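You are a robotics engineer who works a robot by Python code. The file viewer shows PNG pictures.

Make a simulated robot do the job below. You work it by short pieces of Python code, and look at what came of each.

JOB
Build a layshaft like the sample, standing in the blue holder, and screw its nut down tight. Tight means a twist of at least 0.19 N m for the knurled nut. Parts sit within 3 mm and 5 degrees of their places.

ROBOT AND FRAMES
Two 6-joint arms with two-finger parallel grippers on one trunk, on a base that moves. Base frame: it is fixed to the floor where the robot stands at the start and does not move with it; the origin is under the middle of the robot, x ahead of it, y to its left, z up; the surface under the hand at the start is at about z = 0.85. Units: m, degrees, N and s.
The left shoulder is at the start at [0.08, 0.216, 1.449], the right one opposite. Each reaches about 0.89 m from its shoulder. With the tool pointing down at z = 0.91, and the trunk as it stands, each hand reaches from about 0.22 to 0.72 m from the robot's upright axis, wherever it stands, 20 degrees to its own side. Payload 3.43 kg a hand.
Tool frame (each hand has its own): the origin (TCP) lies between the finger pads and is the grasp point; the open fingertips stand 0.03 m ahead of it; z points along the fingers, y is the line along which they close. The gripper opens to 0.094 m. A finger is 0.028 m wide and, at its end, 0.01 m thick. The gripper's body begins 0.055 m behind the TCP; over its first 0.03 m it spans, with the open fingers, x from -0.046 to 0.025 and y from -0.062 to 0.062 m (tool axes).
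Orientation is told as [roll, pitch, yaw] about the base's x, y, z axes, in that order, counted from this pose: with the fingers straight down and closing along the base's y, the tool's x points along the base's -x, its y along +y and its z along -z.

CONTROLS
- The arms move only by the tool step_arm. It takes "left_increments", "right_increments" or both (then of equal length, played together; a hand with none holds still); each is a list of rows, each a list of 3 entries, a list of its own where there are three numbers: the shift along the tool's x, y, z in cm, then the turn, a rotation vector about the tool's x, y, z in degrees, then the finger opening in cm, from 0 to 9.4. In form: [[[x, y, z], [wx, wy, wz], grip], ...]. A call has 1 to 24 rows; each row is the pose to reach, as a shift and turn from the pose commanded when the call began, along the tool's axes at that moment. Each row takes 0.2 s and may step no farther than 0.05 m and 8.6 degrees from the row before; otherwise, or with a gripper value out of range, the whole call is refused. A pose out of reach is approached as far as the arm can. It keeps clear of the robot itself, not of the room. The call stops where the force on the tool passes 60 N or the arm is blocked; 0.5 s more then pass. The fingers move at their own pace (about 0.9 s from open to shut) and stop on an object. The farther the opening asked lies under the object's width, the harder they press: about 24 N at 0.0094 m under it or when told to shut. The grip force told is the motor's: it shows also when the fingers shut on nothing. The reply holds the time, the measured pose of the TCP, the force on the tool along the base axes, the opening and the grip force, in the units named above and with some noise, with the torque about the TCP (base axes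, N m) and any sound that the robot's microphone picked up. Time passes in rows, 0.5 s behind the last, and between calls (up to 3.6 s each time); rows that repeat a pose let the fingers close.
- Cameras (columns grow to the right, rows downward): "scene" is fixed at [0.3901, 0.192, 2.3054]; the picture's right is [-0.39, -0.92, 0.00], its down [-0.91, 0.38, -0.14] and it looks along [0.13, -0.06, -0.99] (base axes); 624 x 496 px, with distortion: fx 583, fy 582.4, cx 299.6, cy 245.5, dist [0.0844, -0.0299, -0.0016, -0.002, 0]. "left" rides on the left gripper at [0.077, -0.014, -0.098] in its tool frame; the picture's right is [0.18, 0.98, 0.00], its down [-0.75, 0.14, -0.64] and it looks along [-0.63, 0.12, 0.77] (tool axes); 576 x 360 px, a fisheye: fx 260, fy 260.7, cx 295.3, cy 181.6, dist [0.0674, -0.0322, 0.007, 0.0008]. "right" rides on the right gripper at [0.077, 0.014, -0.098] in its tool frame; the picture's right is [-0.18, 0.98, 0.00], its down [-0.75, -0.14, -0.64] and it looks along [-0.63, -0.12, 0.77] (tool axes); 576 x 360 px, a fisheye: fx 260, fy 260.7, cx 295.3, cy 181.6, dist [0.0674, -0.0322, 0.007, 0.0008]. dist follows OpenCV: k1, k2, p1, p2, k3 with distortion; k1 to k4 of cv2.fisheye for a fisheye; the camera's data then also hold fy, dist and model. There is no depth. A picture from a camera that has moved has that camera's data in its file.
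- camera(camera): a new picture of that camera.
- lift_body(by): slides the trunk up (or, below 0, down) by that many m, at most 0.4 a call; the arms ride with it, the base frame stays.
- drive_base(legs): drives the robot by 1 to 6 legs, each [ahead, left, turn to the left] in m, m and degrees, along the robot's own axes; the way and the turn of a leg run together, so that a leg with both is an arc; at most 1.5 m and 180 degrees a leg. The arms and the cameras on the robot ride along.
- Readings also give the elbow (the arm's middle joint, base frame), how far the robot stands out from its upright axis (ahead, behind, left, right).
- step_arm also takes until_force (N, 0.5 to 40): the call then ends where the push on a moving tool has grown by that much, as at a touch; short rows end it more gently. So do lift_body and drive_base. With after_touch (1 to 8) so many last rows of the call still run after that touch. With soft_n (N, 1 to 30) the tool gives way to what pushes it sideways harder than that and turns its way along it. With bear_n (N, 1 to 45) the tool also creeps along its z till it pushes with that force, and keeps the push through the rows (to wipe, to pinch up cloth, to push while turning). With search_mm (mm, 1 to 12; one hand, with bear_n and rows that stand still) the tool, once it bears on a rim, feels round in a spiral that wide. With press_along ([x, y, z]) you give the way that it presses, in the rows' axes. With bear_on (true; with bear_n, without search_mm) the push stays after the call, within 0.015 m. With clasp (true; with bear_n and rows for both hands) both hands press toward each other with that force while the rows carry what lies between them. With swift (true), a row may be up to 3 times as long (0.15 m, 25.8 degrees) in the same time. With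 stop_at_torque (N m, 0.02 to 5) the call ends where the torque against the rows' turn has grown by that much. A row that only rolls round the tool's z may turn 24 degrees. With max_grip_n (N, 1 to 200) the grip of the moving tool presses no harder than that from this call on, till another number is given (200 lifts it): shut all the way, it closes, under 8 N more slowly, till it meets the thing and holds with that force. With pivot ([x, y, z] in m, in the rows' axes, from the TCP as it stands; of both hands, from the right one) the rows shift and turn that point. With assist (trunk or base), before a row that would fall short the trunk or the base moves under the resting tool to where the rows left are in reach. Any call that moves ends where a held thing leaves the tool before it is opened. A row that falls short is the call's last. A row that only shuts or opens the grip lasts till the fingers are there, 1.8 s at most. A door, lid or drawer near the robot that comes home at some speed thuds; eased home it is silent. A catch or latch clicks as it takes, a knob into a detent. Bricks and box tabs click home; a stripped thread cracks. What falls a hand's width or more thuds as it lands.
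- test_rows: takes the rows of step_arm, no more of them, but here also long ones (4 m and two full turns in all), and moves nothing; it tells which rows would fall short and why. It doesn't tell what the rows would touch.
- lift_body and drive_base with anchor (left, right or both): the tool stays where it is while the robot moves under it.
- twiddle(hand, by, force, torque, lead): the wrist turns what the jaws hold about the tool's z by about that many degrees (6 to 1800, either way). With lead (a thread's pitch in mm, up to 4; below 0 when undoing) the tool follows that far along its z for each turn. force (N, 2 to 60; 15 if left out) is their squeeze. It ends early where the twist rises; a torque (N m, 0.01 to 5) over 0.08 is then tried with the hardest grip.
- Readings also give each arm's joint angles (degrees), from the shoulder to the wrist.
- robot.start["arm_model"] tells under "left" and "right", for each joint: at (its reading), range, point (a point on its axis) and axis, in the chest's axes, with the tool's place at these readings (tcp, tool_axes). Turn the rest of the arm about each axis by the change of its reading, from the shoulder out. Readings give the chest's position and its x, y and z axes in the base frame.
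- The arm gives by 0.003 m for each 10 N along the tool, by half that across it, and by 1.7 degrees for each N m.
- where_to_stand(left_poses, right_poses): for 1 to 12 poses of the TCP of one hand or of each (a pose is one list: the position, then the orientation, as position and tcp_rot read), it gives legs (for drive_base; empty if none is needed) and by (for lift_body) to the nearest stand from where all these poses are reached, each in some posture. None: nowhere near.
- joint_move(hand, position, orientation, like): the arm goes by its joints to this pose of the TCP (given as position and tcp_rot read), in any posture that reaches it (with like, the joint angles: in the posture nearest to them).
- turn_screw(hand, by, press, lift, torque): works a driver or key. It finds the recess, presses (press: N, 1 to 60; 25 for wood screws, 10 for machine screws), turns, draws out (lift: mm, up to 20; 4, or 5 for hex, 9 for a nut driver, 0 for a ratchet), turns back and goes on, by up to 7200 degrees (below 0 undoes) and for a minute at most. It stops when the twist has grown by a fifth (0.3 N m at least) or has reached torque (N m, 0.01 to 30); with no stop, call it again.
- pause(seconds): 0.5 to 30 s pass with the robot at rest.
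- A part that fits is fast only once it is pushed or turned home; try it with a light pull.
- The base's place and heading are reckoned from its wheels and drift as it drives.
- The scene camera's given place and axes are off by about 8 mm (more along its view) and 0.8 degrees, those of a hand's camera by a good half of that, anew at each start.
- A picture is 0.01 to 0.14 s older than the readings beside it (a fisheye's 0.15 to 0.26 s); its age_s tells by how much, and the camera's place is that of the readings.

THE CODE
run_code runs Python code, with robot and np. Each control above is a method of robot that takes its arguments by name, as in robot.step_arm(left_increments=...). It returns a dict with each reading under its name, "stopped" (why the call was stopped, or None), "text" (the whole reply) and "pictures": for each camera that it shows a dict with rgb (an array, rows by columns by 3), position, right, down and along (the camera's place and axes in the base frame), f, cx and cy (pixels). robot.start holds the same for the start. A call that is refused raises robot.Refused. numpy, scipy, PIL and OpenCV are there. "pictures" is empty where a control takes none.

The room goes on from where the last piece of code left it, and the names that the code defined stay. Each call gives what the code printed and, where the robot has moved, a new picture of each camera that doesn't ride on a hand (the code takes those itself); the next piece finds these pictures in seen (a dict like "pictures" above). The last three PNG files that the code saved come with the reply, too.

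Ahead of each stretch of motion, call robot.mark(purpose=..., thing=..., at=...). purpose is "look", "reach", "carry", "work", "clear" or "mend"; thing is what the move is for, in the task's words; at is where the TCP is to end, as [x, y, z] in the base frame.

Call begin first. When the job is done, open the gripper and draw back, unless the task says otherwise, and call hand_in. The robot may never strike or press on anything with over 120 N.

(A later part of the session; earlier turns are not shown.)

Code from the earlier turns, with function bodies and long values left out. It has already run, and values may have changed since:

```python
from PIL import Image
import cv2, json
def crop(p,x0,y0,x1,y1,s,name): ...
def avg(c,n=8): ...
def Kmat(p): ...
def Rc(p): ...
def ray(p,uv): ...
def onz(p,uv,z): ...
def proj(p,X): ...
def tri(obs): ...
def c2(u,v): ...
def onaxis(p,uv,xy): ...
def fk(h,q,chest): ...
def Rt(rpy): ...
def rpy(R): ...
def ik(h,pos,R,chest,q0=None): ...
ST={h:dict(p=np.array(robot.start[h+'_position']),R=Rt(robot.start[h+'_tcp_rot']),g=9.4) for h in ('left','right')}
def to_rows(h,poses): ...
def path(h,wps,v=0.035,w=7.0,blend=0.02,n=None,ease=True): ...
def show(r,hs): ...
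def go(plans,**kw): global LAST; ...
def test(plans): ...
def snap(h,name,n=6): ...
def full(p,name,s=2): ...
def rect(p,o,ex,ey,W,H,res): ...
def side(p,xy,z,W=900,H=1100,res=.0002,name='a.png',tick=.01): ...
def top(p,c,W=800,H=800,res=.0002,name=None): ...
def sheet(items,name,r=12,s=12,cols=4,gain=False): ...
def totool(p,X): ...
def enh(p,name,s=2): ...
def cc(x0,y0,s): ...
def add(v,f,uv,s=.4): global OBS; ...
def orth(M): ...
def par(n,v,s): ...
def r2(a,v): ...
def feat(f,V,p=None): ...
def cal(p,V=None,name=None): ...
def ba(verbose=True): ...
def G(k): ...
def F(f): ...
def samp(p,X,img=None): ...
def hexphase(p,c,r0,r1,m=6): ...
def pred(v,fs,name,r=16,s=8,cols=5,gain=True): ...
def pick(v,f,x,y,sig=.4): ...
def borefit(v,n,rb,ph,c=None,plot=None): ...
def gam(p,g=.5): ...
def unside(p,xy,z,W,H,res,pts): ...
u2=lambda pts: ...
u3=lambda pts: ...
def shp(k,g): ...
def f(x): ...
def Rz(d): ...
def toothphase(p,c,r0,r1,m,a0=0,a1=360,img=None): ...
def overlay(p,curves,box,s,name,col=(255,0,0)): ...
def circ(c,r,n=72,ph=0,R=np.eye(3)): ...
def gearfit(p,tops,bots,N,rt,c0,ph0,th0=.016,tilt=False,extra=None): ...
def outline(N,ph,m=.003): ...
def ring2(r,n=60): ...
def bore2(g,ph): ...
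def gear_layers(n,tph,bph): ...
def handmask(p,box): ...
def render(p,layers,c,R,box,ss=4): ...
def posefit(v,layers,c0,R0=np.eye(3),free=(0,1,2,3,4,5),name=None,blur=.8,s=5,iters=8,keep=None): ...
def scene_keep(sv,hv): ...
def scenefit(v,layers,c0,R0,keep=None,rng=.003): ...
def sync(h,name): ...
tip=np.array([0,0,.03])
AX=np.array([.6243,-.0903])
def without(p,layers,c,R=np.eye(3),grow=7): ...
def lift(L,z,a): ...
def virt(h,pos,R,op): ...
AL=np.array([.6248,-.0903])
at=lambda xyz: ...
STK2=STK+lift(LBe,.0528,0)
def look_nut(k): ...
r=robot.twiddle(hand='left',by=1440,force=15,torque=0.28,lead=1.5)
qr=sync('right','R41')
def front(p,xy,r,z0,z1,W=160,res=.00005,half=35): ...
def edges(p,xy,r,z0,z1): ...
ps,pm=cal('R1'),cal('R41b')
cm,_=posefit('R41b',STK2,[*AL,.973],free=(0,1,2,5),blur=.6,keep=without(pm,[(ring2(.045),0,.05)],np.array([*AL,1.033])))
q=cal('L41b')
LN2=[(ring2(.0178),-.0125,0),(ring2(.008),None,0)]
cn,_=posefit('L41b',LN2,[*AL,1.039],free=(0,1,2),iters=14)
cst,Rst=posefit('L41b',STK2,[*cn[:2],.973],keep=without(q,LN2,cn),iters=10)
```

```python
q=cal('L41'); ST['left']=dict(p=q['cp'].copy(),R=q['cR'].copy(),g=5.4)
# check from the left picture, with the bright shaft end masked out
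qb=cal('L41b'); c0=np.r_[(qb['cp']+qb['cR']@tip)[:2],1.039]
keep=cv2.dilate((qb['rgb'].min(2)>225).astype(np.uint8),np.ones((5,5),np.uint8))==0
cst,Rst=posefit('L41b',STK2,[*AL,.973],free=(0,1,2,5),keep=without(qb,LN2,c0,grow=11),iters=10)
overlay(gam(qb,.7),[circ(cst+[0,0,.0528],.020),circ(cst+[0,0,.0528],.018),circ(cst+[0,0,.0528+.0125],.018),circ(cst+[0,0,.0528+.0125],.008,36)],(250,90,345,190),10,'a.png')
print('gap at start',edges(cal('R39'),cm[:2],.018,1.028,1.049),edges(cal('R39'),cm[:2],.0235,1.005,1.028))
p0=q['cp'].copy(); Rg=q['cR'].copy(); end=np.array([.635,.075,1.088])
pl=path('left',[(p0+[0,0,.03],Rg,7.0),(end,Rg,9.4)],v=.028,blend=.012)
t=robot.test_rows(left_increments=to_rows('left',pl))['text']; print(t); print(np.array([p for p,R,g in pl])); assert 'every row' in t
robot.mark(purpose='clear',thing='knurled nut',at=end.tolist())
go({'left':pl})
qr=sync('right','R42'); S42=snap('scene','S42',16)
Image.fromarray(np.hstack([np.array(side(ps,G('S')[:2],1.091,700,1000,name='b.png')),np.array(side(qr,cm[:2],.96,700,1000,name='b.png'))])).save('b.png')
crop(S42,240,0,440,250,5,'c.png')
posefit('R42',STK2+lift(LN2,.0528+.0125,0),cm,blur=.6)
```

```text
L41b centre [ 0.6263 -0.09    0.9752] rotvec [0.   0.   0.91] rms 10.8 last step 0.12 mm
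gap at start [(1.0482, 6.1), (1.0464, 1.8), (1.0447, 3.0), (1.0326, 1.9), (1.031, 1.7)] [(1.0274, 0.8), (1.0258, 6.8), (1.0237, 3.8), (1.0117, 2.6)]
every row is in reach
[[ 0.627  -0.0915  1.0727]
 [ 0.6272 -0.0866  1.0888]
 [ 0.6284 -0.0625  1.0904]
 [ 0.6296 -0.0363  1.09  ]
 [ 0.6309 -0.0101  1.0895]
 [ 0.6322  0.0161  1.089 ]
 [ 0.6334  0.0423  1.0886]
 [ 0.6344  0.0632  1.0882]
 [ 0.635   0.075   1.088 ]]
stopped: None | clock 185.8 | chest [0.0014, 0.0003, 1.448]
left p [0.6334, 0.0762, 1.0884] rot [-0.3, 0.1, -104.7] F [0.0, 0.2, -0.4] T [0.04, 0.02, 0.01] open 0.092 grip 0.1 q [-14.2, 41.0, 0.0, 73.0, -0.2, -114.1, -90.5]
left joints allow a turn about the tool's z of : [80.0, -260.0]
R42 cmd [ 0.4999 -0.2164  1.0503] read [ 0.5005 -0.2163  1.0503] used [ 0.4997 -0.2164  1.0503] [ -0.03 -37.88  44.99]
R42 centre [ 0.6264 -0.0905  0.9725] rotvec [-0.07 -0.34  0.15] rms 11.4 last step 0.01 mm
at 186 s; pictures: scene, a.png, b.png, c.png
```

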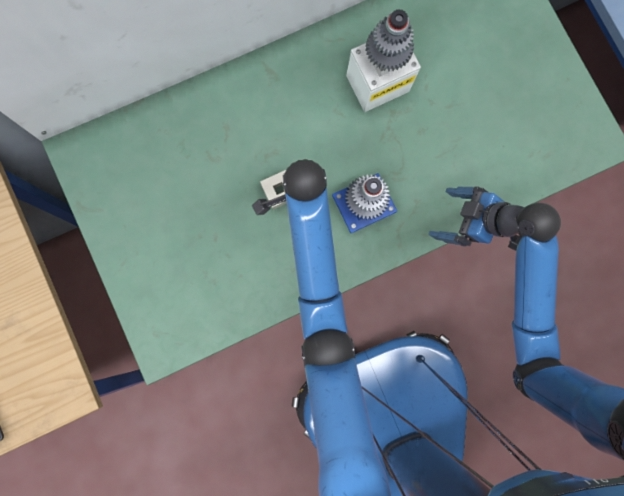

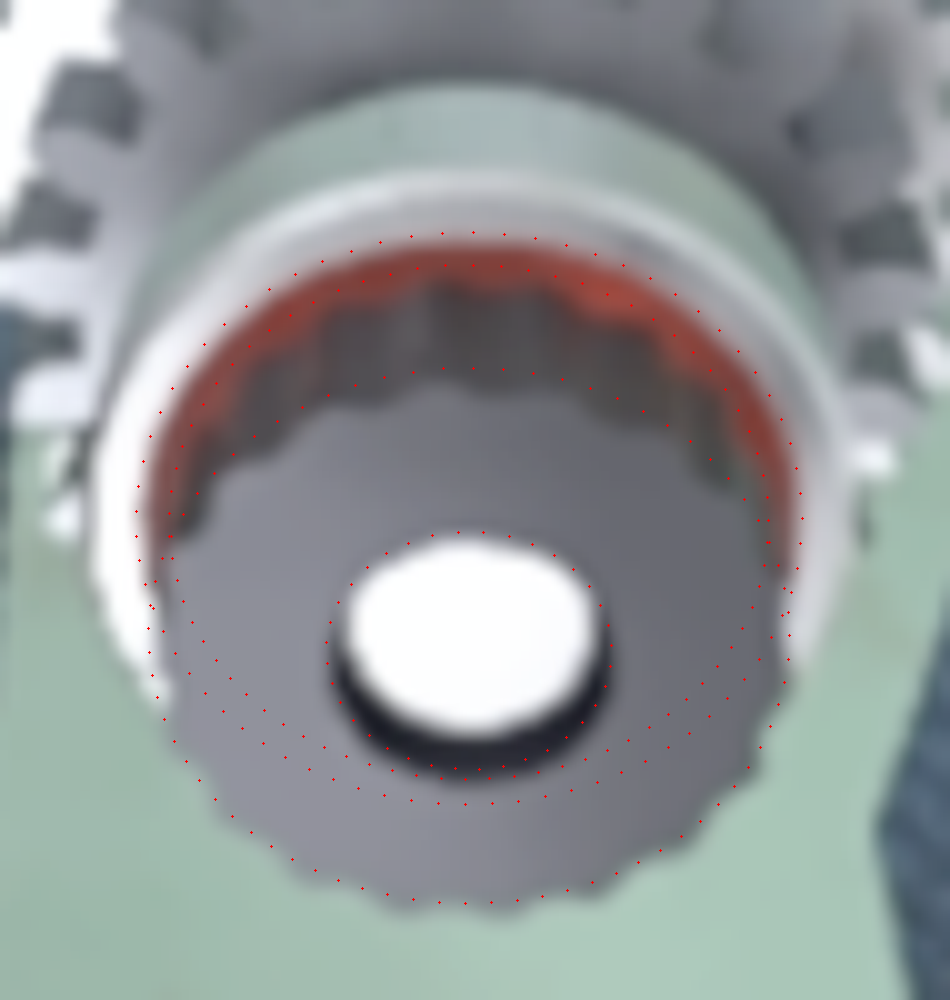

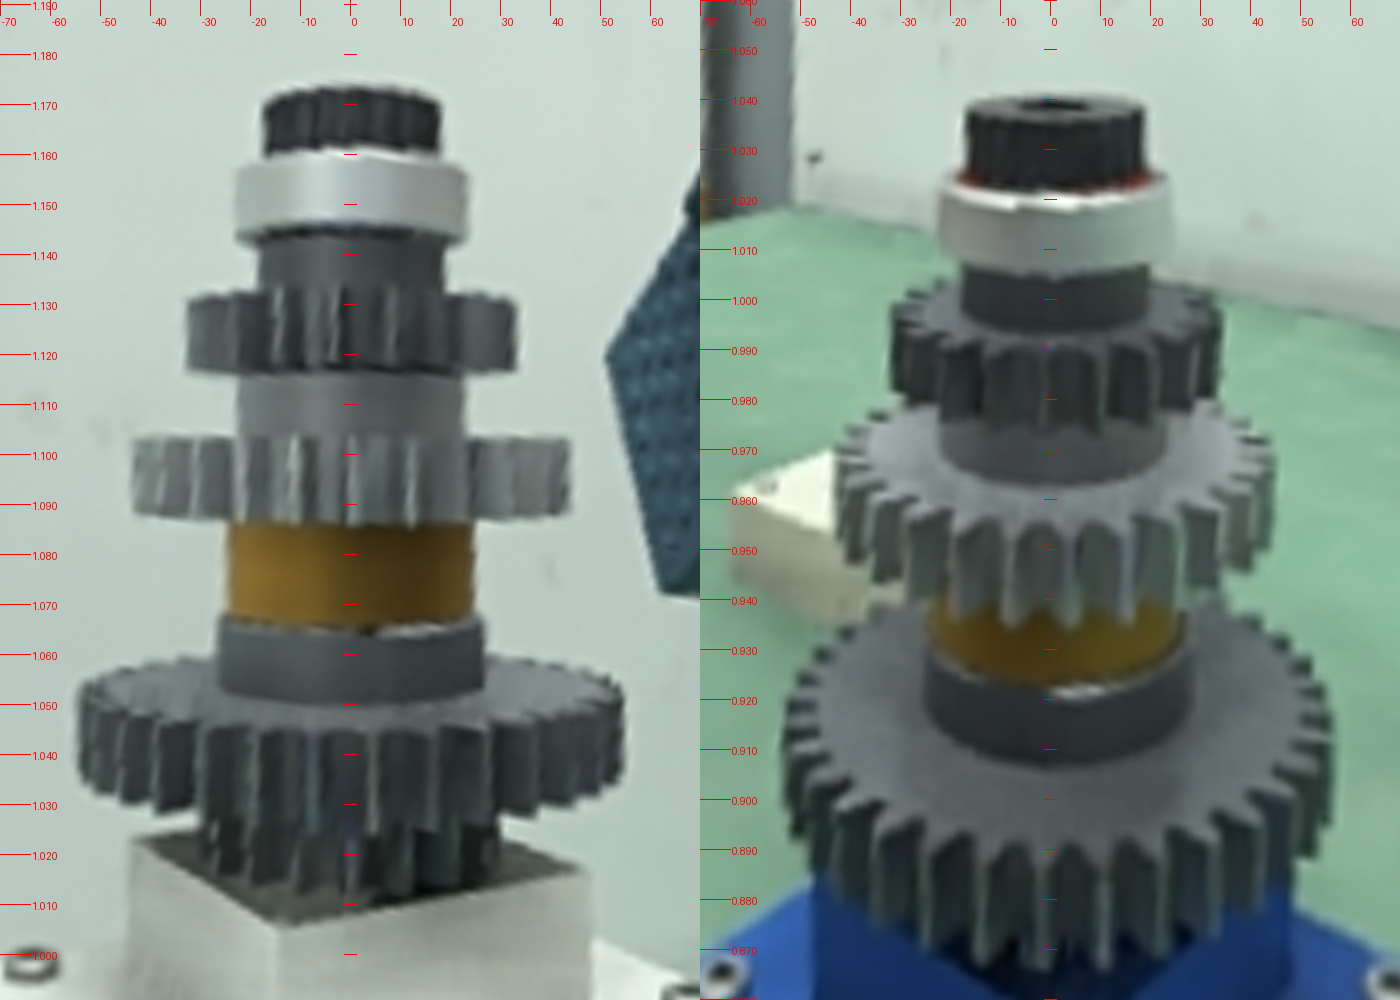

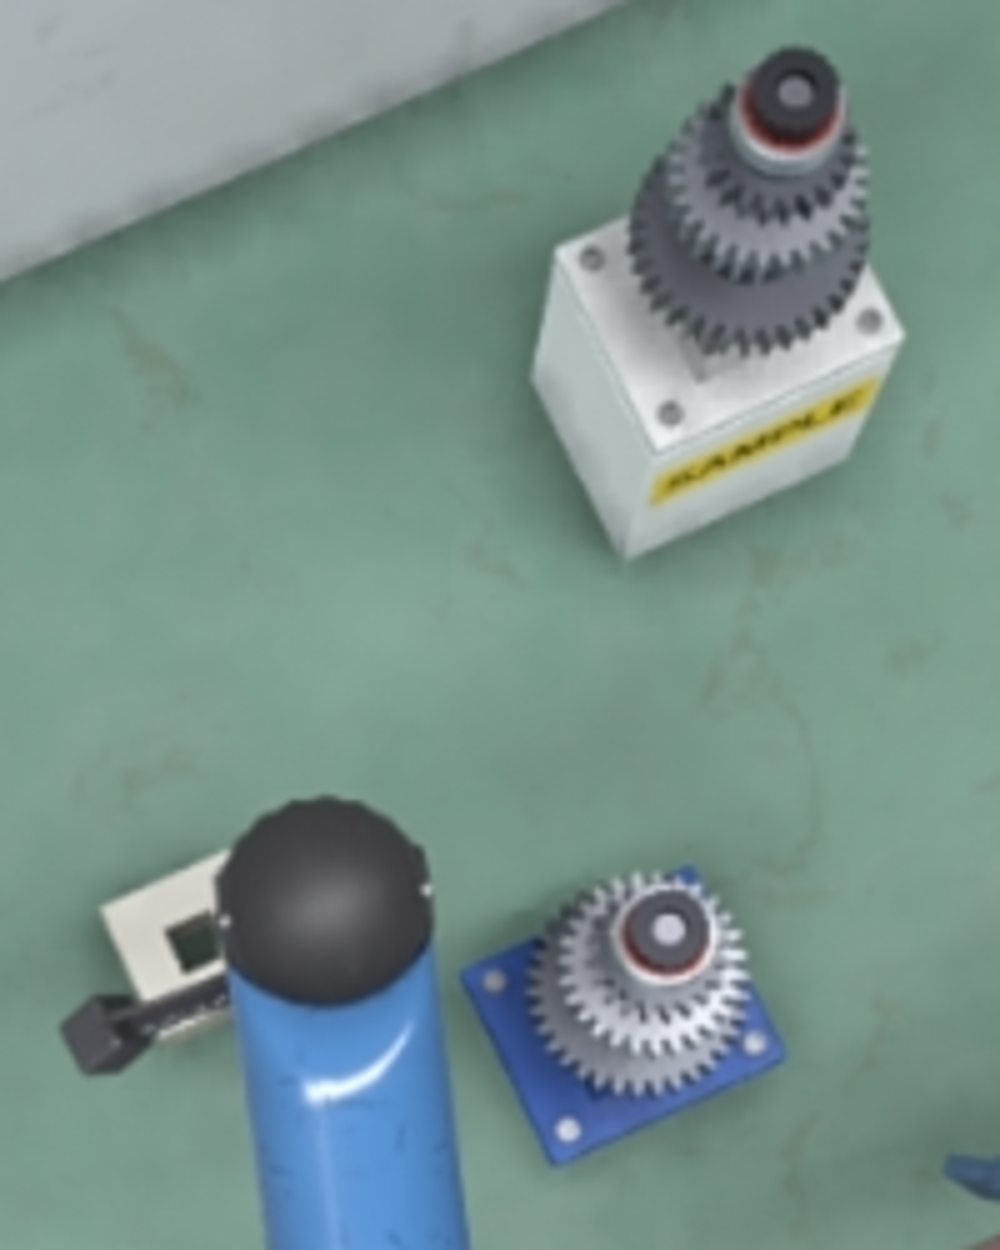

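Request:
hand_in()

```text
Handed in.
```

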